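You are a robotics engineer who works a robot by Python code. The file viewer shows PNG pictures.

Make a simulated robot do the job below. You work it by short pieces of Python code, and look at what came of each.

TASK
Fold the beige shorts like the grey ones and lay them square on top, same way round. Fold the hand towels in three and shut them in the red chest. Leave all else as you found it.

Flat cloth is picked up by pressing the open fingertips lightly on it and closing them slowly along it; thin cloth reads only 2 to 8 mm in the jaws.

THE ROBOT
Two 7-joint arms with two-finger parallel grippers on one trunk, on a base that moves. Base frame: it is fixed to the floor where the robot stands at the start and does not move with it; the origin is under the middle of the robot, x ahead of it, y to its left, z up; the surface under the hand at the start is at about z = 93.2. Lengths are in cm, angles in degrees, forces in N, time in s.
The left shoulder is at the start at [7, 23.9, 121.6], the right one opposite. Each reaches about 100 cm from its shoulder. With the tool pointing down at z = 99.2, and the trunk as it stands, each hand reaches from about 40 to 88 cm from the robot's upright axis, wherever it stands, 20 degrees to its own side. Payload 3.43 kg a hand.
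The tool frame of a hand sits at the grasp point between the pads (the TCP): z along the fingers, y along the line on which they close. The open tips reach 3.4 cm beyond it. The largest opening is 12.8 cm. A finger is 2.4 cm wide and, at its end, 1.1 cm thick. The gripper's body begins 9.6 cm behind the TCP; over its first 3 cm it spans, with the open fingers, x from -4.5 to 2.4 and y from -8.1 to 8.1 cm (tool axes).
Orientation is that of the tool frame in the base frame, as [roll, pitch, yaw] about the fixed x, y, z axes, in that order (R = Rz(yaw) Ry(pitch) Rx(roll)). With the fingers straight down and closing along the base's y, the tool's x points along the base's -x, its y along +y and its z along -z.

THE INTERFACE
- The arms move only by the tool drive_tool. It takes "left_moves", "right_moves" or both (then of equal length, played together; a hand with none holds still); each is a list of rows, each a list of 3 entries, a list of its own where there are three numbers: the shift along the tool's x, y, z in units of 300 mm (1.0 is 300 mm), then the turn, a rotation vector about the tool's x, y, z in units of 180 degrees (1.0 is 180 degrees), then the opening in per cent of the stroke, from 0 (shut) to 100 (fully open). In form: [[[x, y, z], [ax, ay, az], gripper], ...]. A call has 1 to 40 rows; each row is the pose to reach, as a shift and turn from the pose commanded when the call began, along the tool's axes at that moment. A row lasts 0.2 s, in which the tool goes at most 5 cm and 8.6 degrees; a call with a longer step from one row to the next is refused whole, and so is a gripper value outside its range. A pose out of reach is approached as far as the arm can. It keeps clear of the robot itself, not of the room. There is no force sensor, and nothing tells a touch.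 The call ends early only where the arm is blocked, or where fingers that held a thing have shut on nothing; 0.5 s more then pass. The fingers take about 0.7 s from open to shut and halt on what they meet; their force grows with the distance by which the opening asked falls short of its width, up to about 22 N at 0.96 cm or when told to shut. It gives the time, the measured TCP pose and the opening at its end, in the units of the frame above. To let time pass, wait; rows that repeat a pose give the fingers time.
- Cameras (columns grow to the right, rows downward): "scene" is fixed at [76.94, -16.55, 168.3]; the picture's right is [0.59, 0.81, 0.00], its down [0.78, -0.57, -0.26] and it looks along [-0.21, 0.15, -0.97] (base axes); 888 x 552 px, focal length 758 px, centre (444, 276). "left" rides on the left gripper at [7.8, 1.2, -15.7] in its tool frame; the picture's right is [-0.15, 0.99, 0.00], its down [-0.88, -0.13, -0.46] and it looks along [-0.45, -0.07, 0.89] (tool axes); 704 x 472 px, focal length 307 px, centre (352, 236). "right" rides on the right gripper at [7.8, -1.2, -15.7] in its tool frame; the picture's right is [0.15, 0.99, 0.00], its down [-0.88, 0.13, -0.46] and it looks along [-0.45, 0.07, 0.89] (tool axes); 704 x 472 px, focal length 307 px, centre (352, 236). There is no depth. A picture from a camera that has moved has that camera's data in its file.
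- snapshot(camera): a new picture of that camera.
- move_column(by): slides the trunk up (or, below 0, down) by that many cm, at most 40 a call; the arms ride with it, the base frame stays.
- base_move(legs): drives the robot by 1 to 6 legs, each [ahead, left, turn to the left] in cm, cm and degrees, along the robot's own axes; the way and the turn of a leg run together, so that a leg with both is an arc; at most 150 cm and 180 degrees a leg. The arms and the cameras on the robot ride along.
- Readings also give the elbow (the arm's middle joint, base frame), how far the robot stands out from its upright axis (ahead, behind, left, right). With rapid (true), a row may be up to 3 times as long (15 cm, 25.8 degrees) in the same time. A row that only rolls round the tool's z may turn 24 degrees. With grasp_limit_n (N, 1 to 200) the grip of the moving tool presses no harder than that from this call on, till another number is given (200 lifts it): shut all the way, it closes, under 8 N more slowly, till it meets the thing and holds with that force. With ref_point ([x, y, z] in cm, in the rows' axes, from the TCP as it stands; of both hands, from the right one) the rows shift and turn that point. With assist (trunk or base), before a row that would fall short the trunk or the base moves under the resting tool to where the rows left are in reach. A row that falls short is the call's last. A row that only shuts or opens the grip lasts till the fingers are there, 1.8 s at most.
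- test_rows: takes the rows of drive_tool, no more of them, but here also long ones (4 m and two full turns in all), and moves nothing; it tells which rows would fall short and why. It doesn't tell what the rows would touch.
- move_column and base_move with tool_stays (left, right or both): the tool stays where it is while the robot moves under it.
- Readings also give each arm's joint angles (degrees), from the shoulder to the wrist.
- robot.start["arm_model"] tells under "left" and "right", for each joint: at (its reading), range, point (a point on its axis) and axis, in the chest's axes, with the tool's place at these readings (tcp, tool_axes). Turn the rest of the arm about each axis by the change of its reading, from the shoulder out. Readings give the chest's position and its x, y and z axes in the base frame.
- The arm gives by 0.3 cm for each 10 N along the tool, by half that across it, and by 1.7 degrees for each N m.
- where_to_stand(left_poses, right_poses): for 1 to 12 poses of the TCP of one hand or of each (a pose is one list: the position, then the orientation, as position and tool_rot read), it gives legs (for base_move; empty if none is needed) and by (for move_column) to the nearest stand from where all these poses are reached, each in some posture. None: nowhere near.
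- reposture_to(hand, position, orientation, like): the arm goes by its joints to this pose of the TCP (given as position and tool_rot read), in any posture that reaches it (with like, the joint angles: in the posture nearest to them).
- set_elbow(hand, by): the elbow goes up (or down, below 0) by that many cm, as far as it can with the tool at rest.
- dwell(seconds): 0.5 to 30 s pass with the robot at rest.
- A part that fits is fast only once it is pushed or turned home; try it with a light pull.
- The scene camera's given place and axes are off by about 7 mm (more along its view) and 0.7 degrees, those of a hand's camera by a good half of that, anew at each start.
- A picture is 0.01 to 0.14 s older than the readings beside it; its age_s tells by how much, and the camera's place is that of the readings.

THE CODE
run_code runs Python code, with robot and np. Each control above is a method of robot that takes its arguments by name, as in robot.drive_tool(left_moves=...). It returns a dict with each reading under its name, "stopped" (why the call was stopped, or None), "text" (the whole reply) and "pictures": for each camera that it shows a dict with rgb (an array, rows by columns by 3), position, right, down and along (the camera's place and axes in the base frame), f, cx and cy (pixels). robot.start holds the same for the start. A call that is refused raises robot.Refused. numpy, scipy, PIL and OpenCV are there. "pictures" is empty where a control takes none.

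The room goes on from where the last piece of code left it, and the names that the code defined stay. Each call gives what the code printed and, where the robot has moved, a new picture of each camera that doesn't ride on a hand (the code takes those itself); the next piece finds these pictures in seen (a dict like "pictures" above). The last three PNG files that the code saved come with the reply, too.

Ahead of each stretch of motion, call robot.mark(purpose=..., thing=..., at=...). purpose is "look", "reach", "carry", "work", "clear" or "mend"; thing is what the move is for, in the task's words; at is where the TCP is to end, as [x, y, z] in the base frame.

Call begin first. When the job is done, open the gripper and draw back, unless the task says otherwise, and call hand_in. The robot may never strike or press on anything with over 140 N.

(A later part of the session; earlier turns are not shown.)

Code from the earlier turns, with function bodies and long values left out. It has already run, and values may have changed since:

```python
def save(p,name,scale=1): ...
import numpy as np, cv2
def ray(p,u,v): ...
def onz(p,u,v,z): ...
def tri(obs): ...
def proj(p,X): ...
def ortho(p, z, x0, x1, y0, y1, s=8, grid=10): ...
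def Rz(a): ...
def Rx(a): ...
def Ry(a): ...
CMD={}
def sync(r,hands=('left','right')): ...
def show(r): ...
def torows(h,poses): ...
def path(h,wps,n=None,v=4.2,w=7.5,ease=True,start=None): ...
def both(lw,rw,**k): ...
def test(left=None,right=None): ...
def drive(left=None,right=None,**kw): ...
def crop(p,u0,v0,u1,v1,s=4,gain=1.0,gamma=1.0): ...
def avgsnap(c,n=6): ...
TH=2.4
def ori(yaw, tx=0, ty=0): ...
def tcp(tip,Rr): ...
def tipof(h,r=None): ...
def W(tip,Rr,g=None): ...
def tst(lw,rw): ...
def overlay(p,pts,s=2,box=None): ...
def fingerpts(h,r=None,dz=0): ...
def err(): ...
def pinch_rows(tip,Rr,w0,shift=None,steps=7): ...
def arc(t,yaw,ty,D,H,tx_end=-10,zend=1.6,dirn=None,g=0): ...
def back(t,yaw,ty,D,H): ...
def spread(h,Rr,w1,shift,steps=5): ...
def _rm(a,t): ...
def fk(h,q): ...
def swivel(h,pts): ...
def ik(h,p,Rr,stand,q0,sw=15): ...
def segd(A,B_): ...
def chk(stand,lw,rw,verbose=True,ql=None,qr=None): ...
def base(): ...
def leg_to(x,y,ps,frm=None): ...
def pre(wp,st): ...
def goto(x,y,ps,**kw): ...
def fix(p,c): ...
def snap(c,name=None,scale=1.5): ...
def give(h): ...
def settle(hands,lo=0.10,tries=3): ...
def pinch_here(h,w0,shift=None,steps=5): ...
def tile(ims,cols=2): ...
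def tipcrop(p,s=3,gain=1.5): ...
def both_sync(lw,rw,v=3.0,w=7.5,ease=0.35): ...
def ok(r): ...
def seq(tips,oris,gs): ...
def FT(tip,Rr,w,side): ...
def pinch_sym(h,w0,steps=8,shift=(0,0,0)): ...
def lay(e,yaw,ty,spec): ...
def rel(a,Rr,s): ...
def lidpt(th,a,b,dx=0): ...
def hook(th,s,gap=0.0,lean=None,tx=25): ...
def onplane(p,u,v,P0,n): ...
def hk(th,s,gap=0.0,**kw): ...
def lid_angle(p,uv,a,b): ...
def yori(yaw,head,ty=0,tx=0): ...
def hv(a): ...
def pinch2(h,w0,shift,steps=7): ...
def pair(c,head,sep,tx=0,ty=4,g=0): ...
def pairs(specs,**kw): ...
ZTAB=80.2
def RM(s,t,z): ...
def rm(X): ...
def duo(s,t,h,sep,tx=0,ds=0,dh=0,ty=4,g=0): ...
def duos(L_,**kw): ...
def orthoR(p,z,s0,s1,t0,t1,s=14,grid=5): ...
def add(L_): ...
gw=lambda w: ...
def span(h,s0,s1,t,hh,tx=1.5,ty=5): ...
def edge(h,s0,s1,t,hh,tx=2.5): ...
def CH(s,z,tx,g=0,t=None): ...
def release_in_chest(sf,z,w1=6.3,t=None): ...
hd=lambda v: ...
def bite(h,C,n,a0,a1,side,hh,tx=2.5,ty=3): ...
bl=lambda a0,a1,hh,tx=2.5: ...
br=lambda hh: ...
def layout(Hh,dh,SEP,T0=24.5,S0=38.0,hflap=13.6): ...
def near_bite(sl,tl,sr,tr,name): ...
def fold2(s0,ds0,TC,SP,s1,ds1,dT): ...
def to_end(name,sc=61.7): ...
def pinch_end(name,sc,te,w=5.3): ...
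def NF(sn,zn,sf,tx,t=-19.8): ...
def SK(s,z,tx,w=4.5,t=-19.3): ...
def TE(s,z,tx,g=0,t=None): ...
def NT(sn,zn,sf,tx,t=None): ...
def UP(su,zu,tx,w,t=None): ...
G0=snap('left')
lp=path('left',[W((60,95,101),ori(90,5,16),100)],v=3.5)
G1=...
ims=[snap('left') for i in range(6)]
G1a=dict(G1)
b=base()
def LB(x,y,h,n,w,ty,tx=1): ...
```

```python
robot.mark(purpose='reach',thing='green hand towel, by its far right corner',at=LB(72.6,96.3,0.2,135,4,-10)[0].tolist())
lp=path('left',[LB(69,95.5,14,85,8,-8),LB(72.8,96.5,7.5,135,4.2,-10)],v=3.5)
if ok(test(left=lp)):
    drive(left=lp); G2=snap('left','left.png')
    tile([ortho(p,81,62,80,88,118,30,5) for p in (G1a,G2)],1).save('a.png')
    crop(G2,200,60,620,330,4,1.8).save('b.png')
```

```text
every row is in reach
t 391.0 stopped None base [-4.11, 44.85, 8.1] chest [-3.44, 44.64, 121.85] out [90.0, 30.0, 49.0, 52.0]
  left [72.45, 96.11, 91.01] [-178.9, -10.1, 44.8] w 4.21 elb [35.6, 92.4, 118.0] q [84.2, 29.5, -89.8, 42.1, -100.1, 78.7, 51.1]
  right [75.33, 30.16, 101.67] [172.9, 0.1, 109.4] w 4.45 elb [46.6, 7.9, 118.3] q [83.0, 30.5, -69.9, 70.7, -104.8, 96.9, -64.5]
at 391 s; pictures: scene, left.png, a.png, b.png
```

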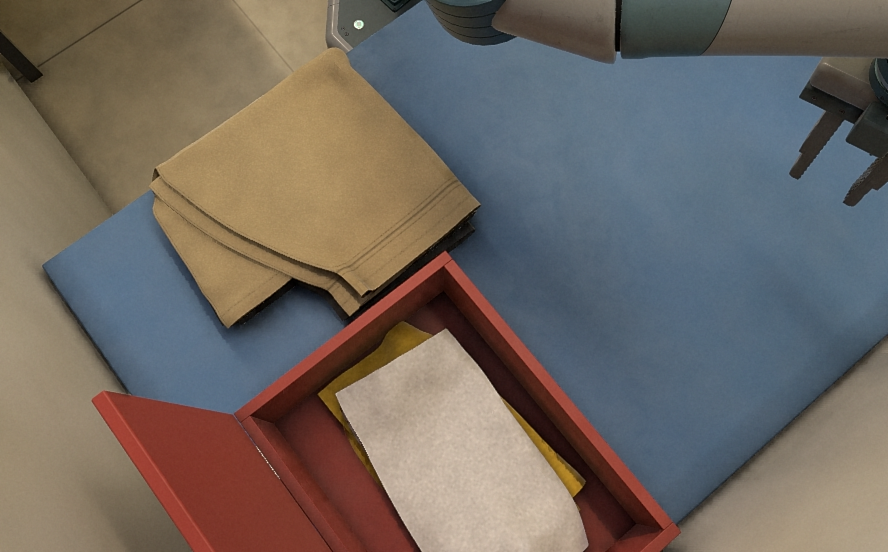

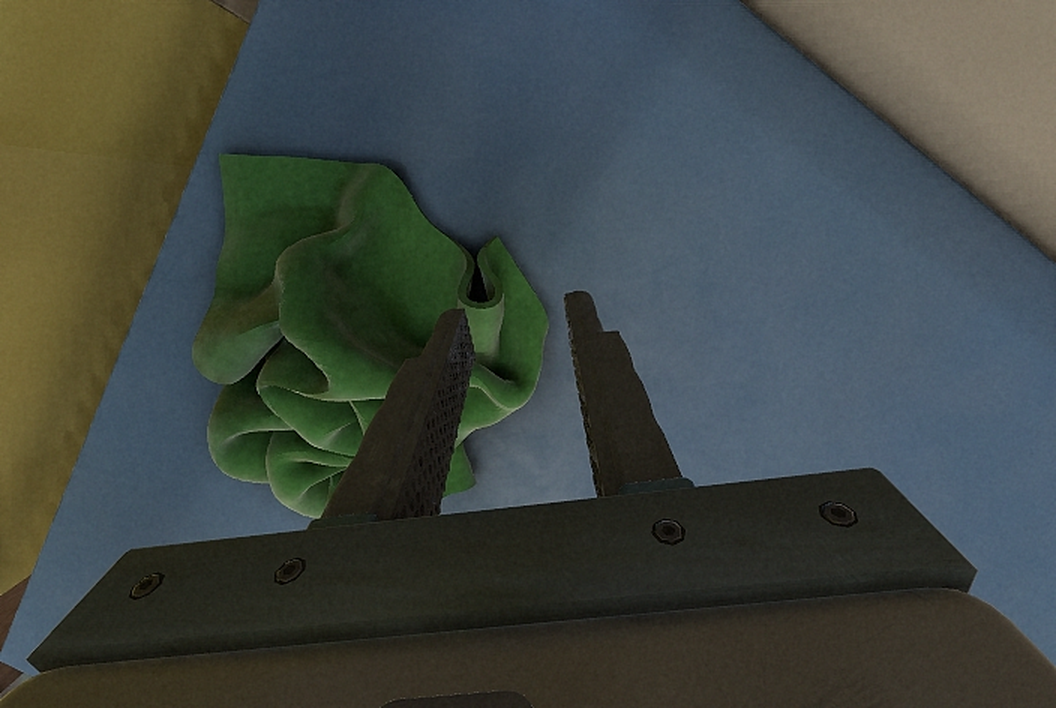

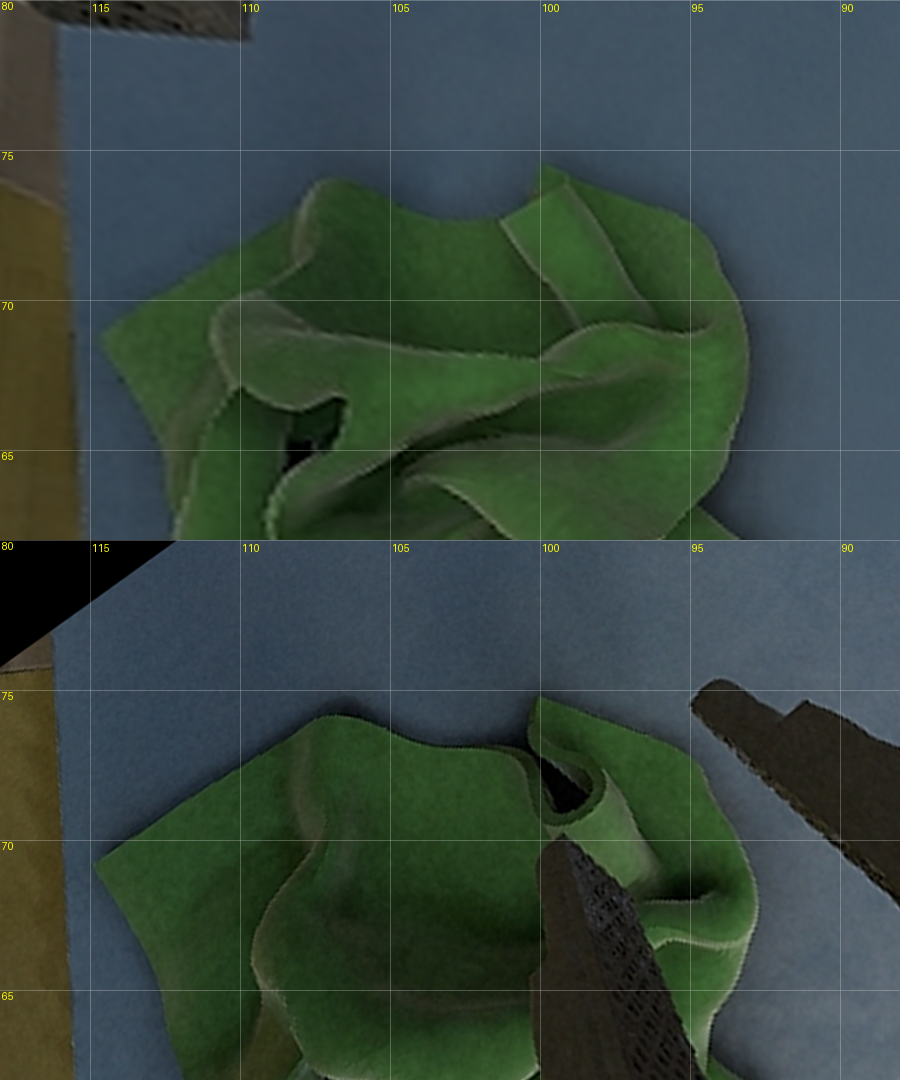

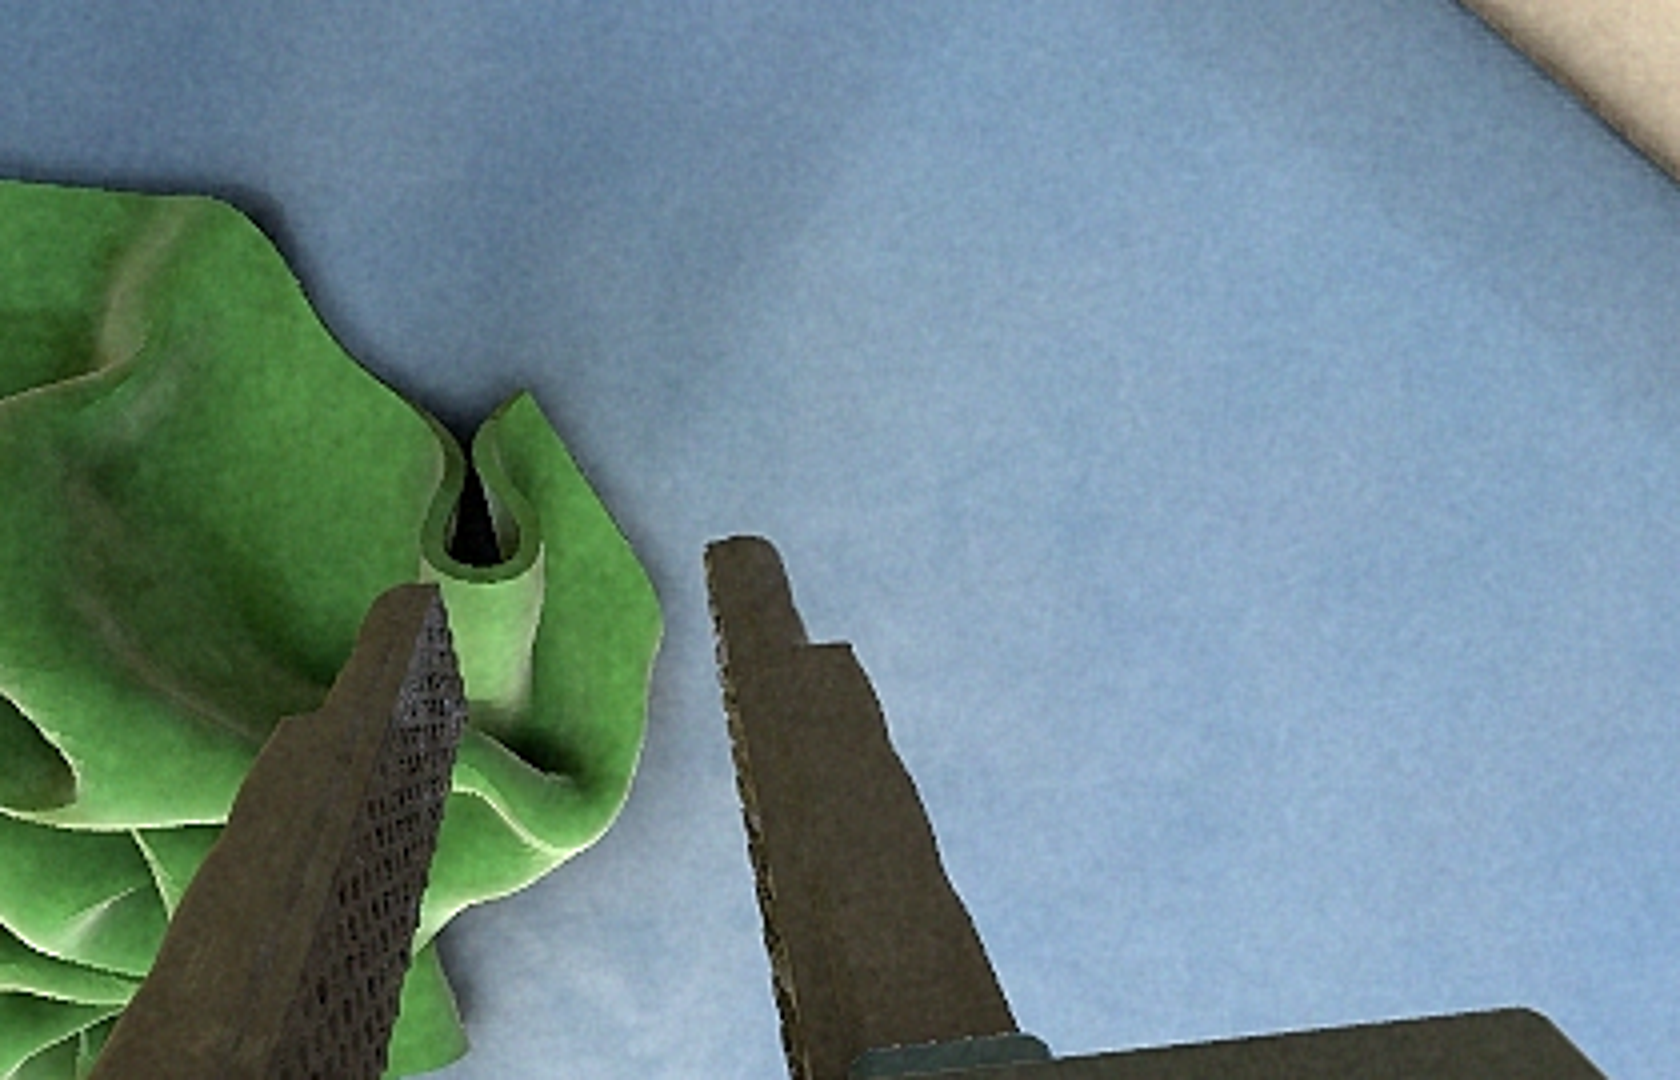

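```python
lp=path('left',[LB(72.2,95.6,3.5,122,0.3,-10,0),LB(71.9,96.0,1.3,120,0.3,-10,0),LB(71.9,96.0,0.1,120,0.3,-10,0)],v=2.2)
drive(left=lp); settle(['left'],lo=0.14); err()
Ga=snap('left'); h0=CMD['left'][0][2]-LB(71.9,96.0,0,120,0.3,-10,0)[0][2]; print(h0)
robot.mark(purpose='work',thing='green hand towel: draw its corner out of the heap',at=LB(72,85,h0,105,0.3,-8,0)[0].tolist())
lp=path('left',[LB(73,91,h0,115,0.3,-9,0),LB(72.5,85,h0,105,0.3,-8,0)],v=1.8)
drive(left=lp); print(give('left')); G3=snap('left','left.png')
tile([ortho(p,81,50,82,78,118,22,5) for p in (Ga,G3)]).save('a.png')
```

```text
t 392.6 stopped None base [-4.11, 44.85, 8.1] chest [-3.54, 44.59, 121.86] out [88.0, 30.0, 50.0, 52.0]
  left [71.46, 95.81, 83.93] [179.7, -10.0, 29.9] w 0.31 elb [34.2, 93.5, 114.1] q [78.1, 31.4, -88.9, 44.0, -99.3, 70.6, 36.6]
  right [75.29, 30.12, 101.68] [172.9, 0.1, 109.4] w 4.45 elb [46.6, 8.0, 118.3] q [83.0, 30.4, -70.0, 70.5, -104.8, 96.8, -64.6]
give {'left': np.float64(0.28)}
left meas-cmd [0.07 0.11 0.28] tip [71.98 96.09 80.58]
right meas-cmd [-0.05  0.02  0.02] tip [75.69 30.25 98.31]
0.09999999999999432
t 394.6 stopped None base [-4.11, 44.85, 8.0] chest [-3.51, 44.61, 121.81] out [88.0, 30.0, 48.0, 52.0]
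  left [72.12, 85.08, 83.92] [179.9, -8.1, 15.0] w 0.23 elb [35.9, 91.0, 114.4] q [79.3, 27.3, -91.9, 52.0, -98.0, 71.7, 33.7]
  right [75.31, 30.13, 101.69] [172.9, 0.1, 109.4] w 4.45 elb [46.6, 8.0, 118.3] q [83.1, 30.4, -70.0, 70.6, -104.8, 96.9, -64.6]
0.25308856627866305
at 395 s; pictures: scene, left.png, a.png
```

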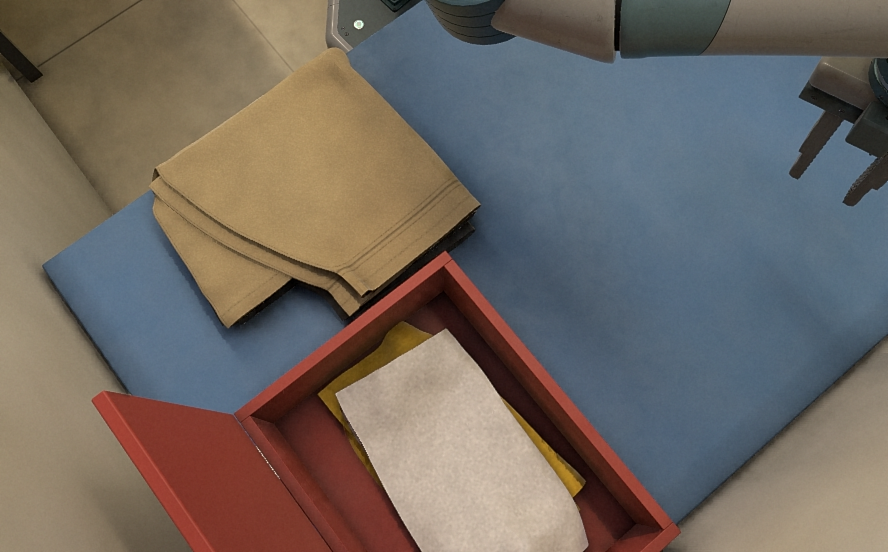

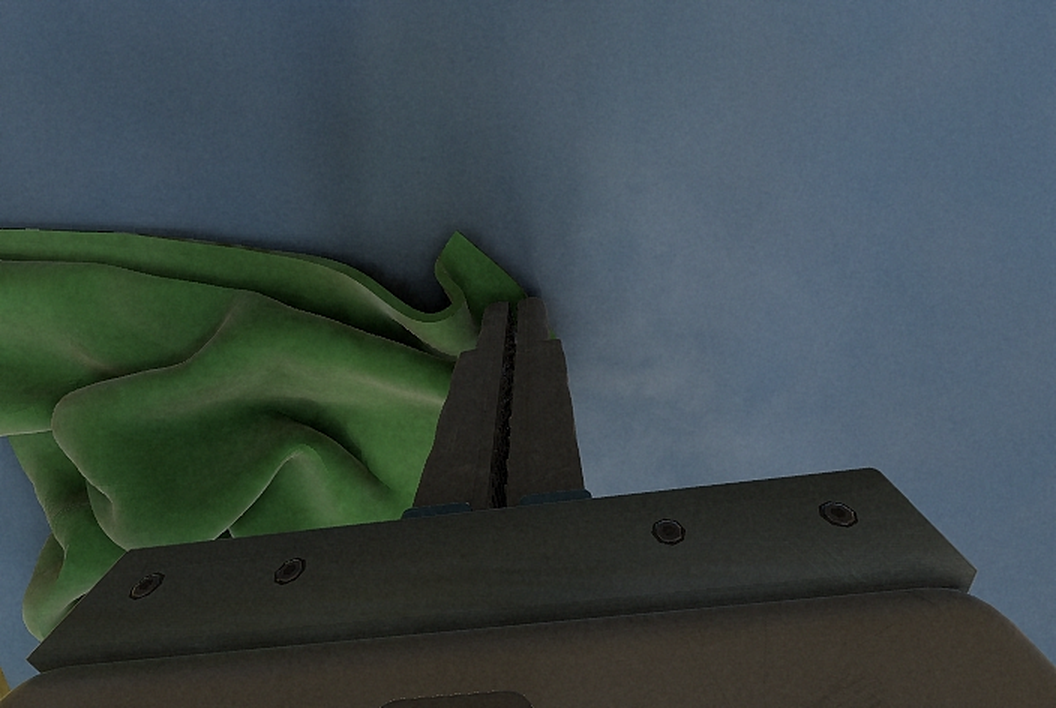

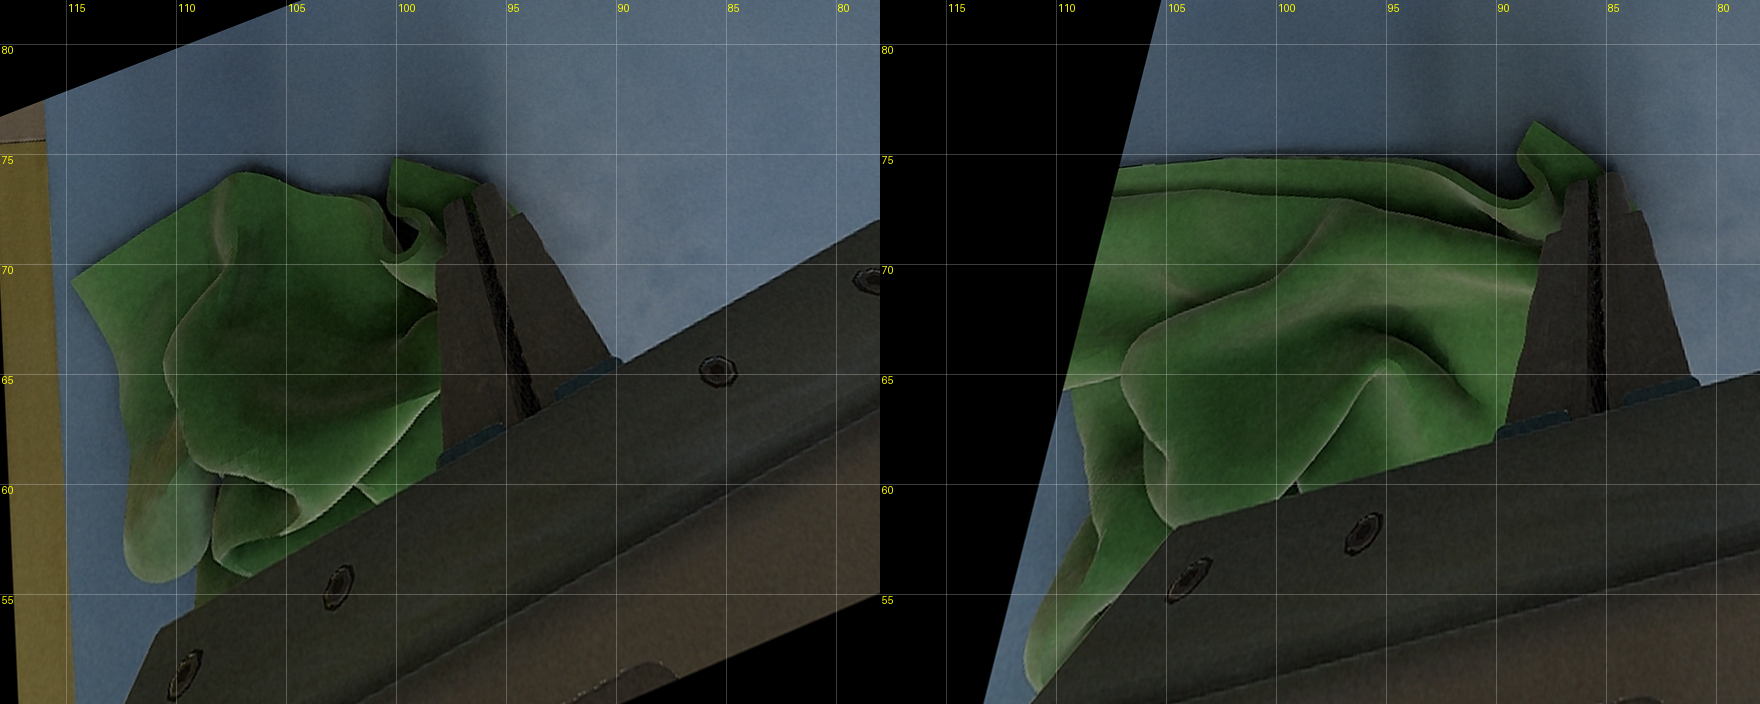

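```python
wps=[LB(70,72,h0,62,0.3,-8,0),LB(62,61,h0,22,0.3,-8,0),LB(51,56,h0,-8,0.3,-8,0),LB(40,56,h0,-30,0.3,-8,0)]
b=base(); chk((b[0],b[1],b[2],121.5),wps,None)
robot.mark(purpose='work',thing='green hand towel: draw it away from the wall',at=wps[-1][0].tolist())
lp=path('left',wps,v=2.2)
if ok(test(left=lp)):
    drive(left=lp); print(give('left')); G4=snap('left','left.png'); G4r=snap('right','right.png')
    ortho(G4,81,28,80,42,90,20,5).save('a.png')
```

```text
L e0.0 q[  84   22 -105   61  -87   65    4] elb[ 38.  88. 117.] 
L e0.0 q[  87   20 -108   79  -87   63  -18] elb[ 38.  87. 118.] 
L e0.0 q[  88   22 -110   99  -91   62  -30] elb[ 38.  88. 119.] 
L e0.0 q[  88   25 -113  117  -97   63  -36] elb[ 37.  90. 119.] 
every row is in reach
t 400.0 stopped None base [-4.11, 44.85, 8.1] chest [-3.54, 44.56, 121.94] out [82.0, 30.0, 49.0, 52.0]
  left [40.33, 56.44, 83.9] [-179.4, -7.8, -119.9] w 0.27 elb [35.2, 92.0, 113.9] q [79.0, 28.8, -101.1, 119.1, -102.7, 74.0, -35.8]
  right [75.31, 30.1, 101.67] [172.9, 0.1, 109.4] w 4.45 elb [46.6, 8.0, 118.4] q [83.0, 30.4, -70.0, 70.5, -104.8, 96.7, -64.7]
0.23308856627866703
at 400 s; pictures: scene, left.png, right.png, a.png
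```

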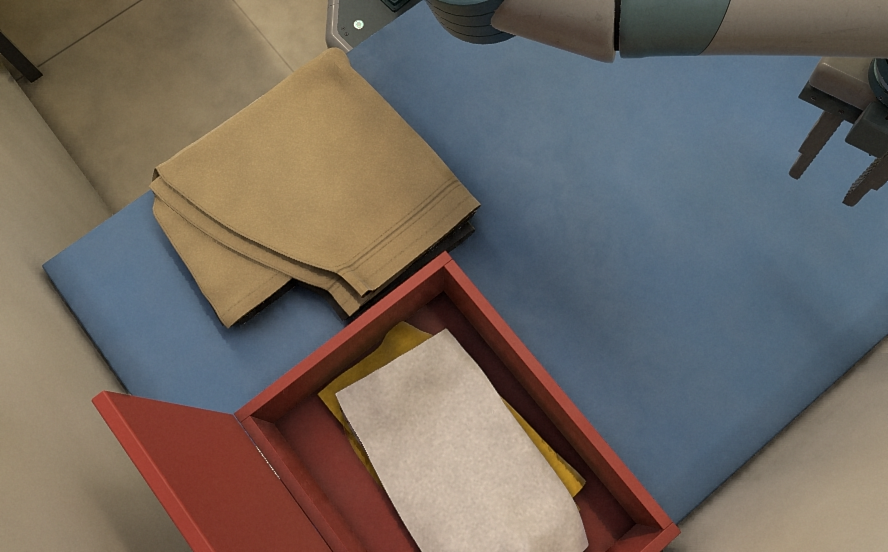

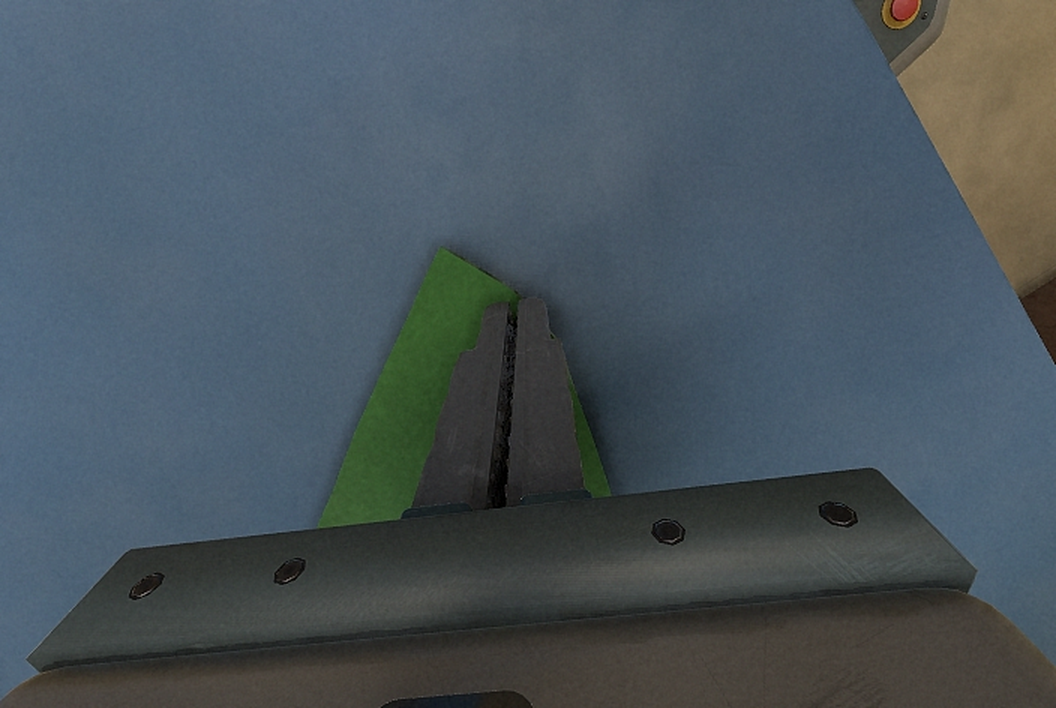

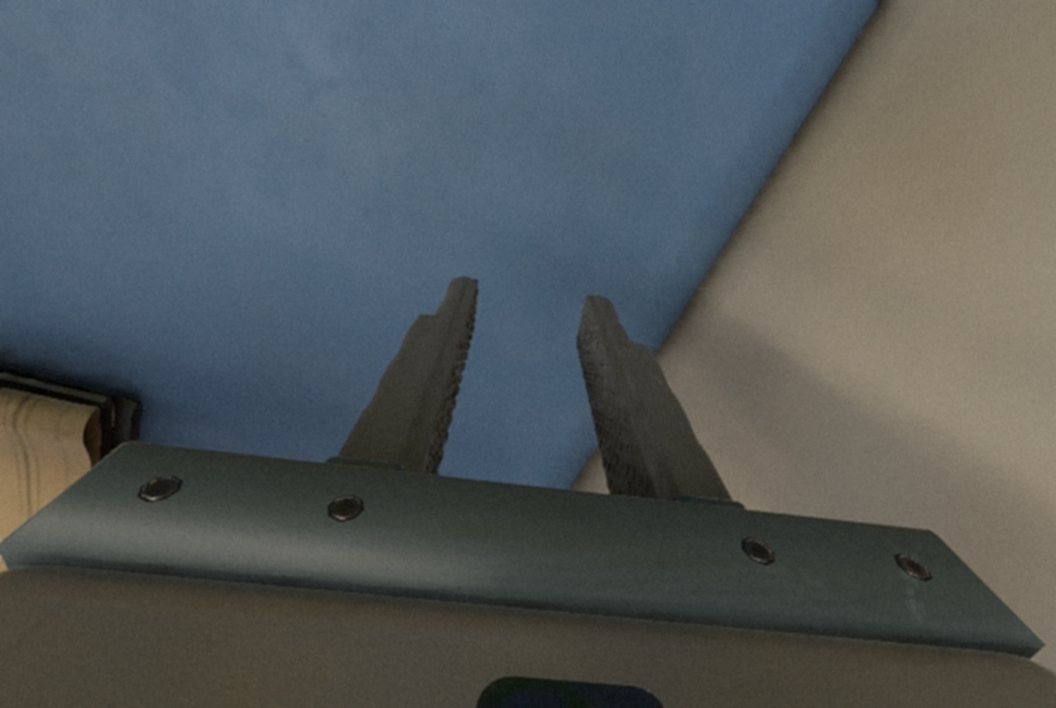

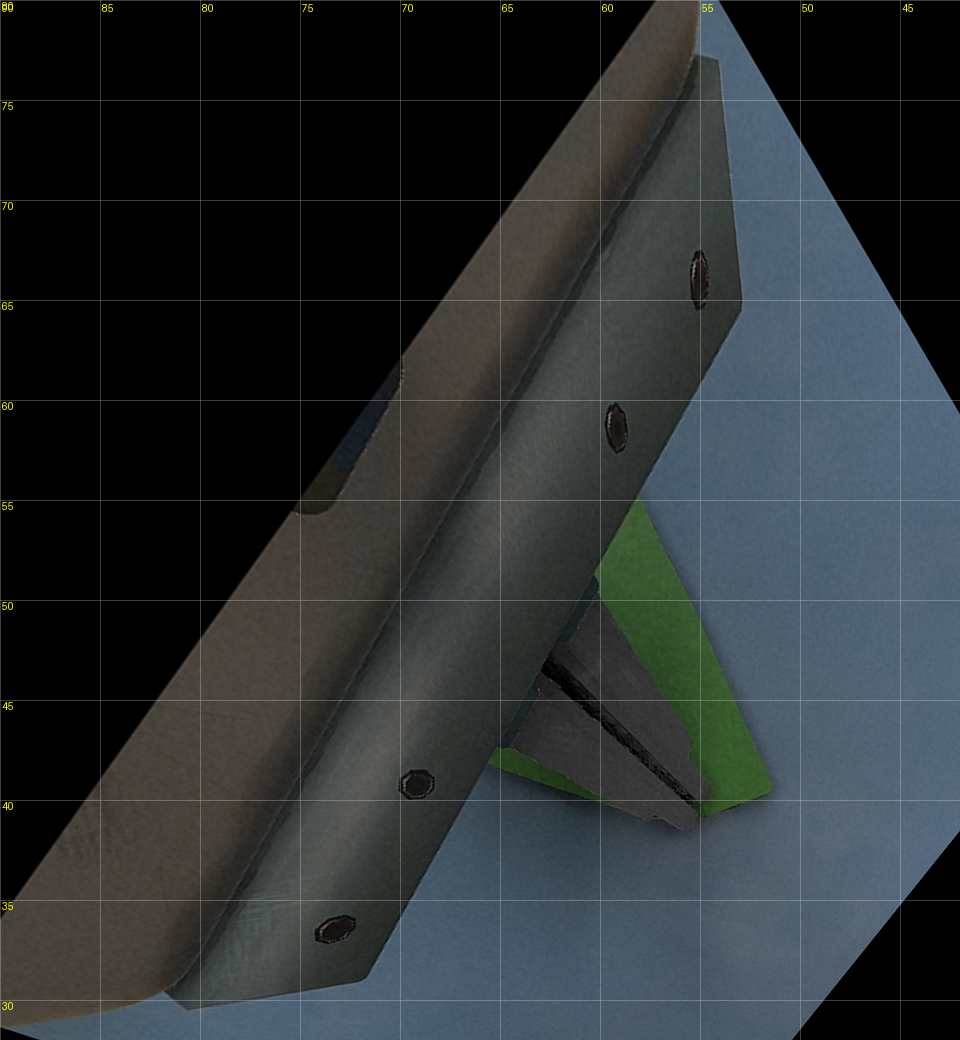

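```python
Bc=np.array([40.4,51.4]); Cc=np.array([65.7,62.7]); n=-66
def RB(h,C,hh,a0=-3.1,a1=0.5,side=2.1,tx=-2.5,ty=3): return bite(h,C,n,a0,a1,side,hh,tx,ty)
robot.mark(purpose='reach',thing='green hand towel, the two corners of a short edge',at=RB('right',Bc,-0.08)[0].tolist())
lw=[LB(41,56.5,5,-32,1,-6,0),W((54,60,93),ori(42,0,0),gw(4)),RB('left',Cc,10,-3.6,1.0)]
rw=[W((70,30,97),ori(-85,5),gw(4.5)),W((50,34,94),ori(-125,0),gw(4.5)),RB('right',Bc,8,-3.6,1.0)]
b=base(); chk((b[0],b[1],b[2],121.5),lw+[RB('left',Cc,0)],rw+[RB('right',Bc,0)])
lp,rp=both_sync(lw,rw,v=3.6)
if ok(test(lp,rp)):
    drive(lp,rp); G5=snap('left','left.png'); G5r=snap('right','right.png')
    tile([ortho(p,80.6,30,85,42,92,16,5) for p in (G5,G5r)]).save('a.png')
```

```text
L e0.0 q[  92   26 -109  118  -93   69  -38] elb[ 36.  91. 122.] R e0.0 q[  99   36 -103   82  -85   81  -44] elb[ 45.   5. 127.] gap 39
L e0.0 q[  99   22 -106   97  -83   77  -71] elb[ 37.  88. 127.] R e0.0 q[ 103   40 -109  118  -85   76   26] elb[ 43.   2. 129.] gap 26
L e0.0 q[  94   16 -106   70  -79   81 -111] elb[ 40.  84. 124.] R e0.0 q[  95   15 -107  116  -95   71   86] elb[ 49.  20. 125.] gap 24
L e0.0 q[  86   14 -108   66  -84   75 -113] elb[ 40.  82. 118.] R e0.0 q[  88   13 -112  113 -104   67   87] elb[ 49.  21. 119.] gap 24
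every row is in reach
t 404.0 stopped None base [-4.11, 44.85, 8.1] chest [-3.52, 44.63, 121.91] out [76.0, 30.0, 42.0, 39.0]
  left [63.44, 63.06, 93.57] [177.6, -2.9, -156.0] w 4.64 elb [39.5, 85.2, 121.2] q [89.4, 18.5, -96.3, 74.1, -87.0, 86.7, -108.3]
  right [41.63, 53.26, 91.59] [-177.6, -2.8, 24.1] w 4.45 elb [47.0, 19.2, 109.4] q [71.9, 15.0, -80.8, 117.1, -106.6, 98.9, 82.2]
at 404 s; pictures: scene, left.png, right.png, a.png
```

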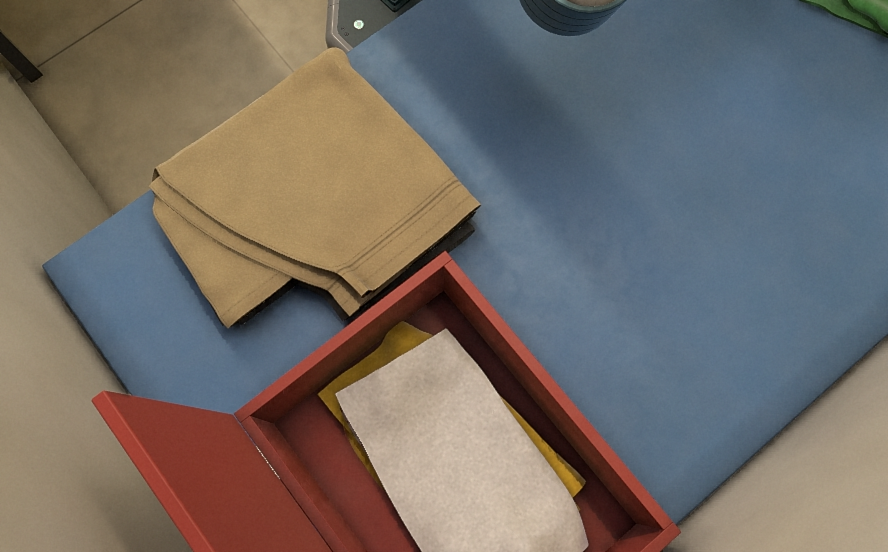

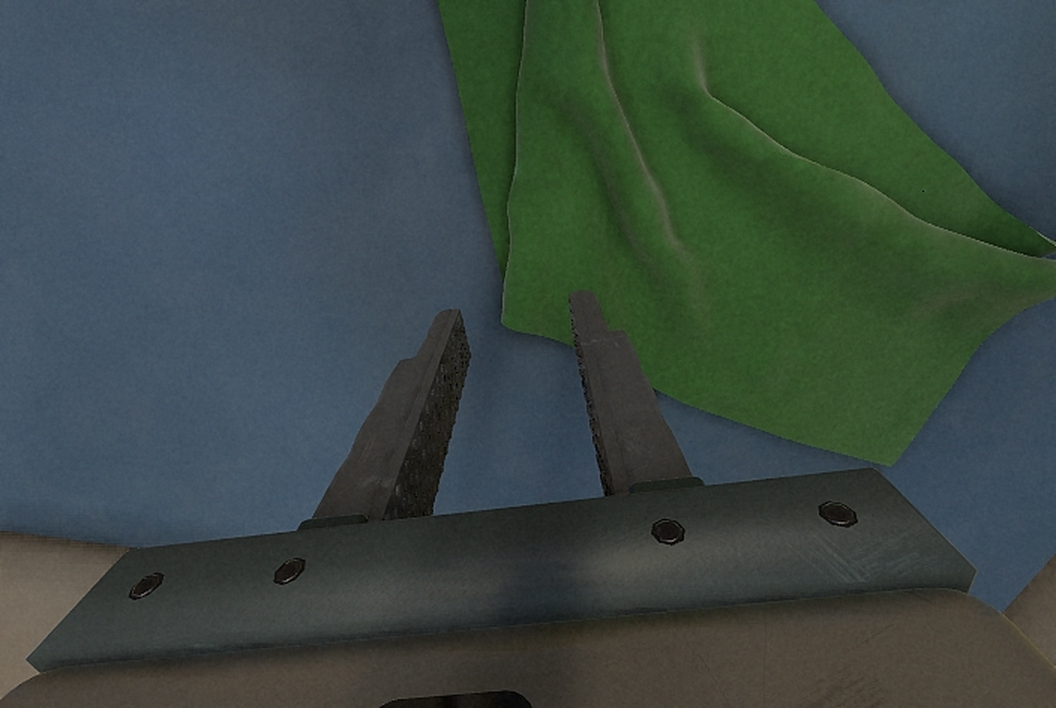

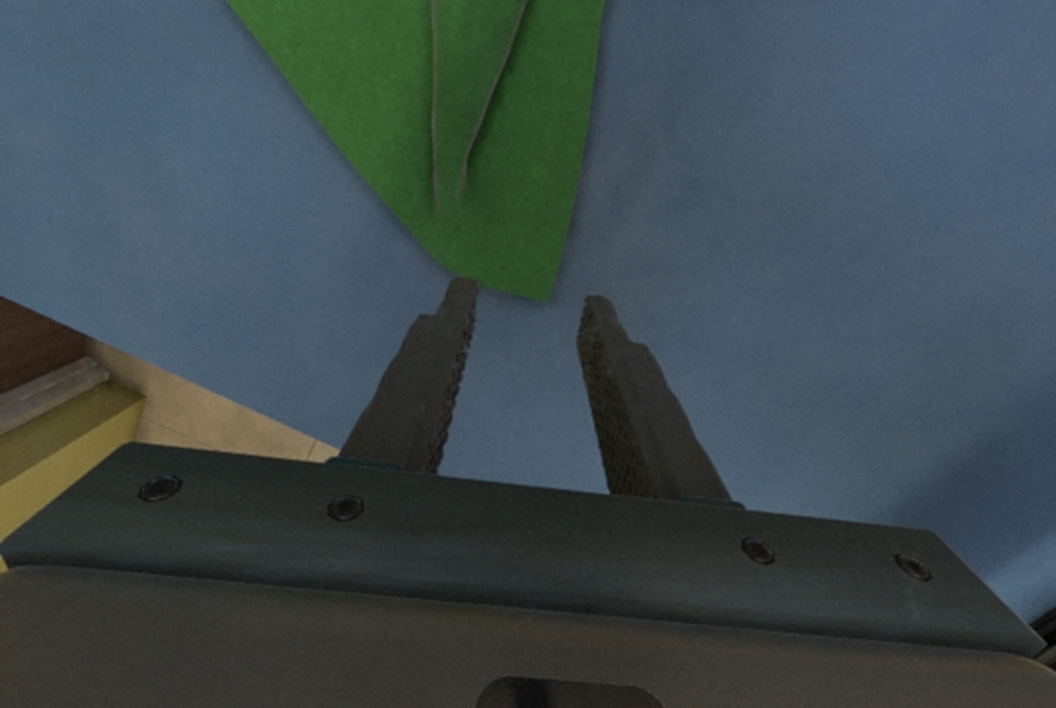

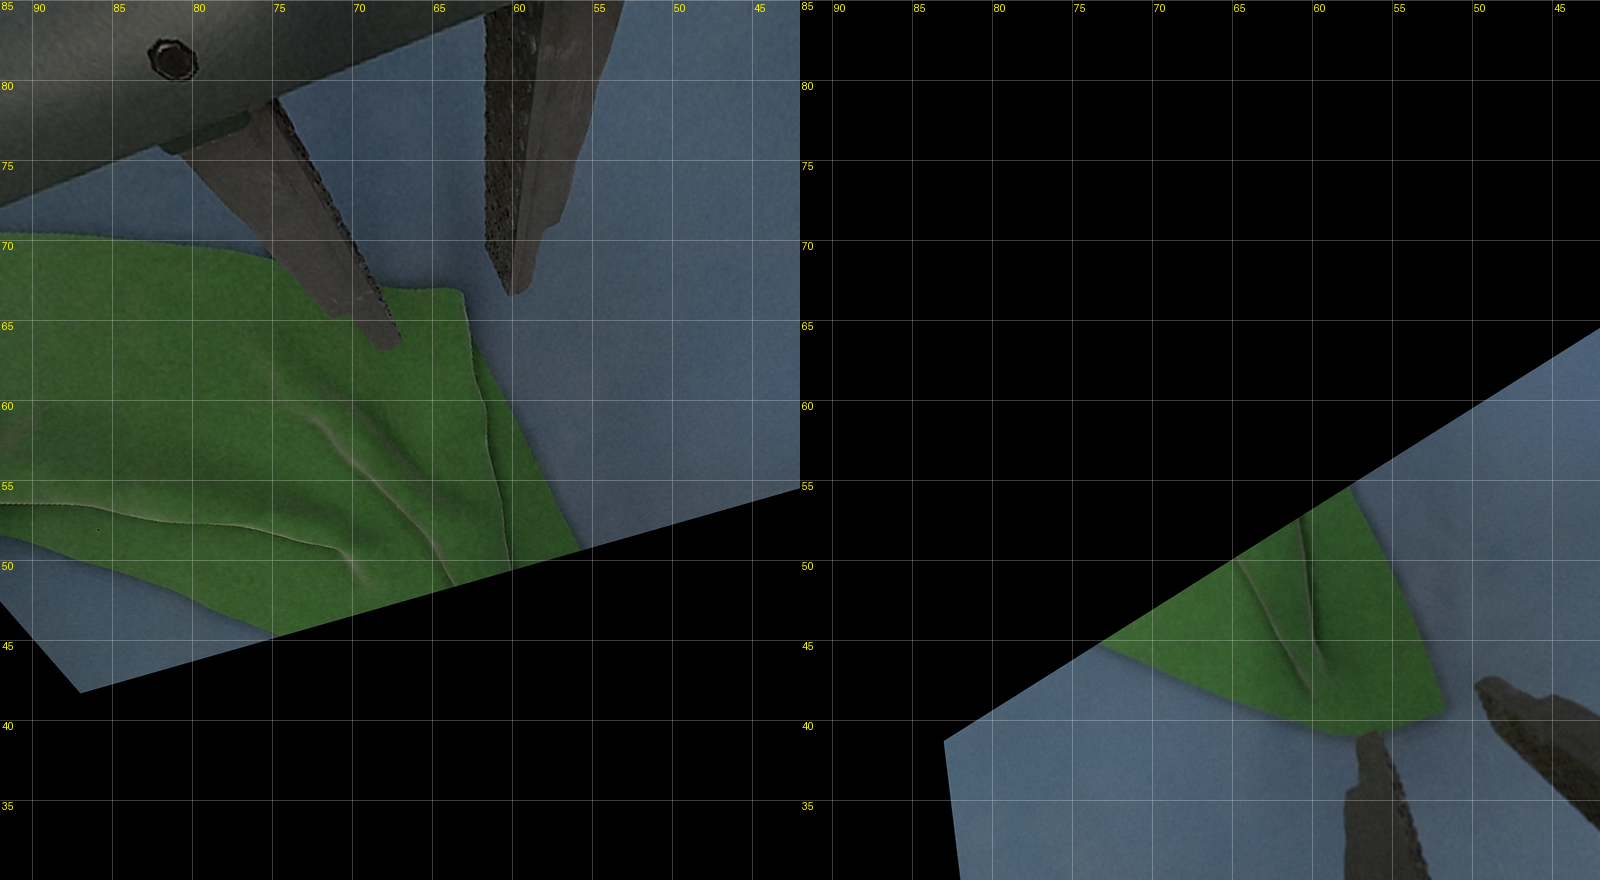

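```python
Bc=np.array([40.6,51.6]); E0=np.array([57.5,59.05]); r=np.linalg.norm(E0-Bc); a_0=hd(np.r_[E0-Bc,0]); print(r,a_0)
def SW(da,hh): 
    return bite('left',Bc+r*hv(a_0+da)[:2],a_0+da-90+2,-0.35,1.0,0,hh,1.5,8)
robot.mark(purpose='work',thing='green hand towel: draw the covered corner out',at=SW(-30,0.1)[0].tolist())
lp=path('left',[SW(-1.5,3),SW(0,1.0),SW(0,0.02)],v=2.4)
if ok(test(left=lp)):
    drive(left=lp); settle(['left'],lo=0.14); Ga=snap('left')
    hh=CMD['left'][0][2]-SW(0,0)[0][2]
    lp=path('left',[SW(-10,hh),SW(-20,hh),SW(-30,hh)],v=1.8)
    if ok(test(left=lp)):
        drive(left=lp); print(give('left')); G6=snap('left','left.png'); G6r=snap('right'); S=snap('scene')
        tile([ortho(p,80.6,34,76,40,72,16,5) for p in (Ga,G6,G6r,S)],4).save('a.png')
```

```text
18.469231169704923 23.78924772829485
every row is in reach
t 406.0 stopped None base [-4.11, 44.85, 8.1] chest [-3.61, 44.62, 121.92] out [72.0, 30.0, 43.0, 39.0]
  left [58.01, 59.06, 83.88] [-178.6, -8.0, -154.3] w 1.25 elb [38.6, 85.9, 114.6] q [80.3, 19.6, -96.8, 80.5, -89.4, 78.6, -101.3]
  right [41.62, 53.33, 91.61] [-177.6, -2.9, 24.2] w 4.45 elb [47.0, 19.2, 109.4] q [71.9, 15.0, -80.8, 117.0, -106.6, 98.8, 82.1]
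give {'left': np.float64(0.29)}
every row is in reach
t 408.0 stopped None base [-4.11, 44.85, 8.1] chest [-3.61, 44.6, 121.91] out [73.0, 30.0, 32.0, 39.0]
  left [59.42, 49.36, 83.86] [-179.1, -7.9, 176.1] w 1.29 elb [41.5, 75.3, 114.4] q [80.5, 4.9, -97.5, 68.2, -89.1, 82.8, -128.1]
  right [41.62, 53.31, 91.63] [-177.6, -2.9, 24.2] w 4.45 elb [47.0, 19.2, 109.4] q [72.0, 15.0, -80.8, 117.0, -106.6, 98.9, 82.1]
0.2742423227365123
at 408 s; pictures: scene, left.png
```

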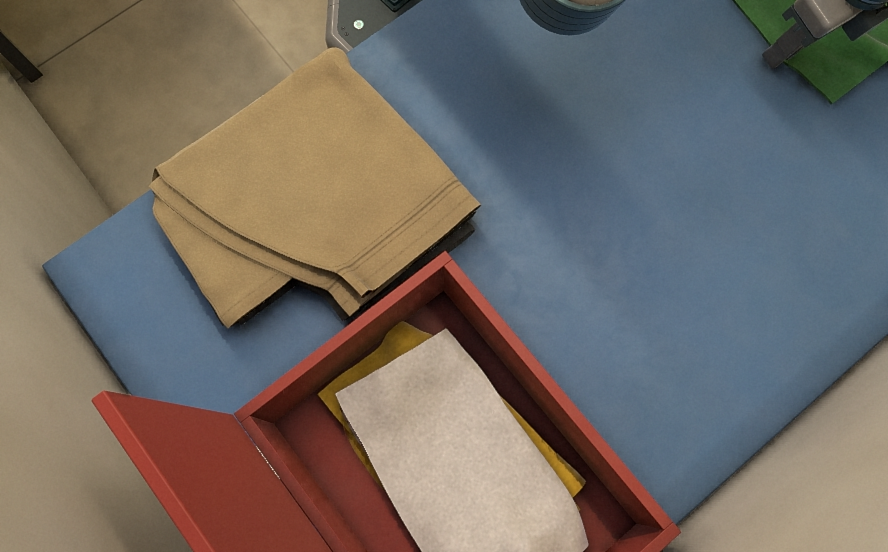

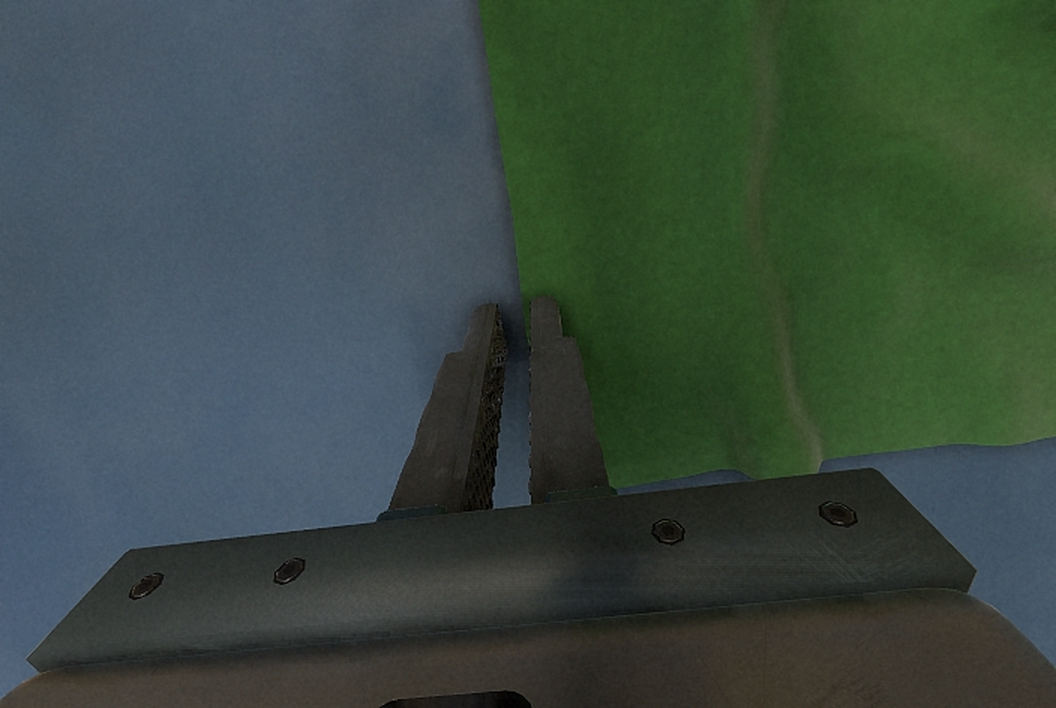

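```python
tile([ortho(p,80.5,34,76,42,64,22,5) for p in (G6,G6r,S)],3).save('b.png')
```

```text
at 408 s; pictures: b.png
```

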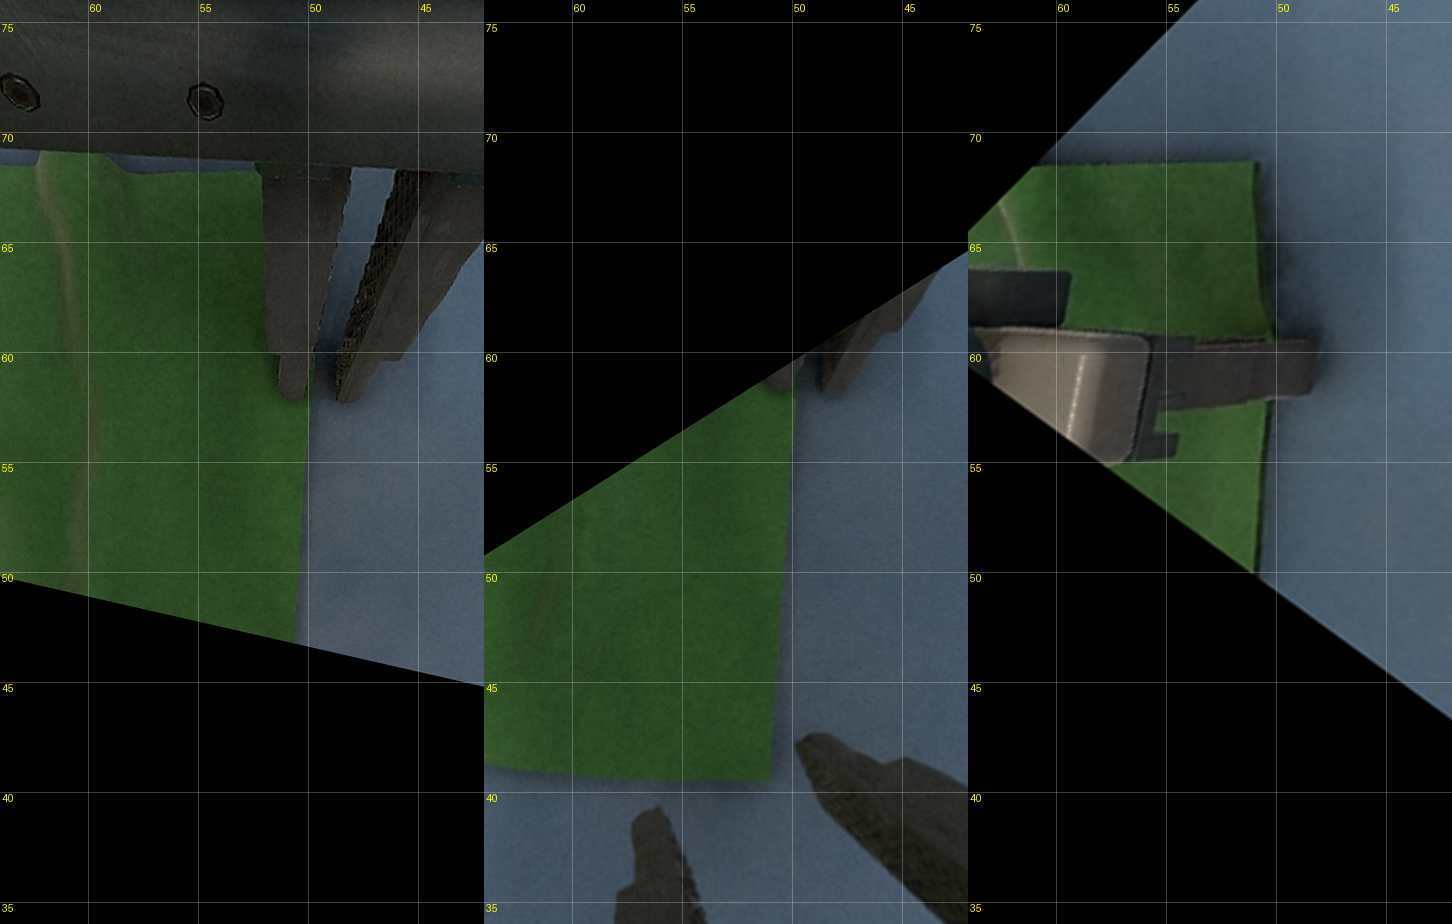

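```python
Bc=np.array([40.5,51.0]); Cc=np.array([68.2,49.6]); n=-93
robot.mark(purpose='reach',thing='green hand towel, the two corners of a short edge',at=RB('right',Bc,-0.08)[0].tolist())
lw=[SW(-30,2.2),RB('left',Cc,3.6)]
rw=[RB('right',Bc,6.5,-3.4,0.8),RB('right',Bc,3.0)]
lp,rp=both_sync(lw,rw,v=2.8)
if ok(test(lp,rp)):
    drive(lp,rp); G7=snap('left'); G7r=snap('right'); S=snap('scene')
    tile([ortho(G7,80.5,58,74,44,60,32,1),ortho(G7r,80.5,35,51,44,60,32,1),ortho(S,80.5,58,74,44,60,32,1)],3).save('a.png')
```

```text
every row is in reach
t 410.9 stopped None base [-4.11, 44.85, 8.1] chest [-3.51, 44.57, 121.86] out [77.0, 30.0, 30.0, 40.0]
  left [66.34, 50.95, 87.17] [177.4, -3.1, 176.9] w 3.63 elb [42.2, 72.0, 116.8] q [83.8, 0.5, -97.6, 55.2, -90.6, 84.1, -135.7]
  right [42.43, 52.03, 86.61] [-177.4, -3.1, -2.9] w 3.63 elb [45.9, 17.8, 106.5] q [68.0, 16.7, -84.0, 116.0, -113.3, 97.0, 106.7]
at 411 s; pictures: scene, a.png
```

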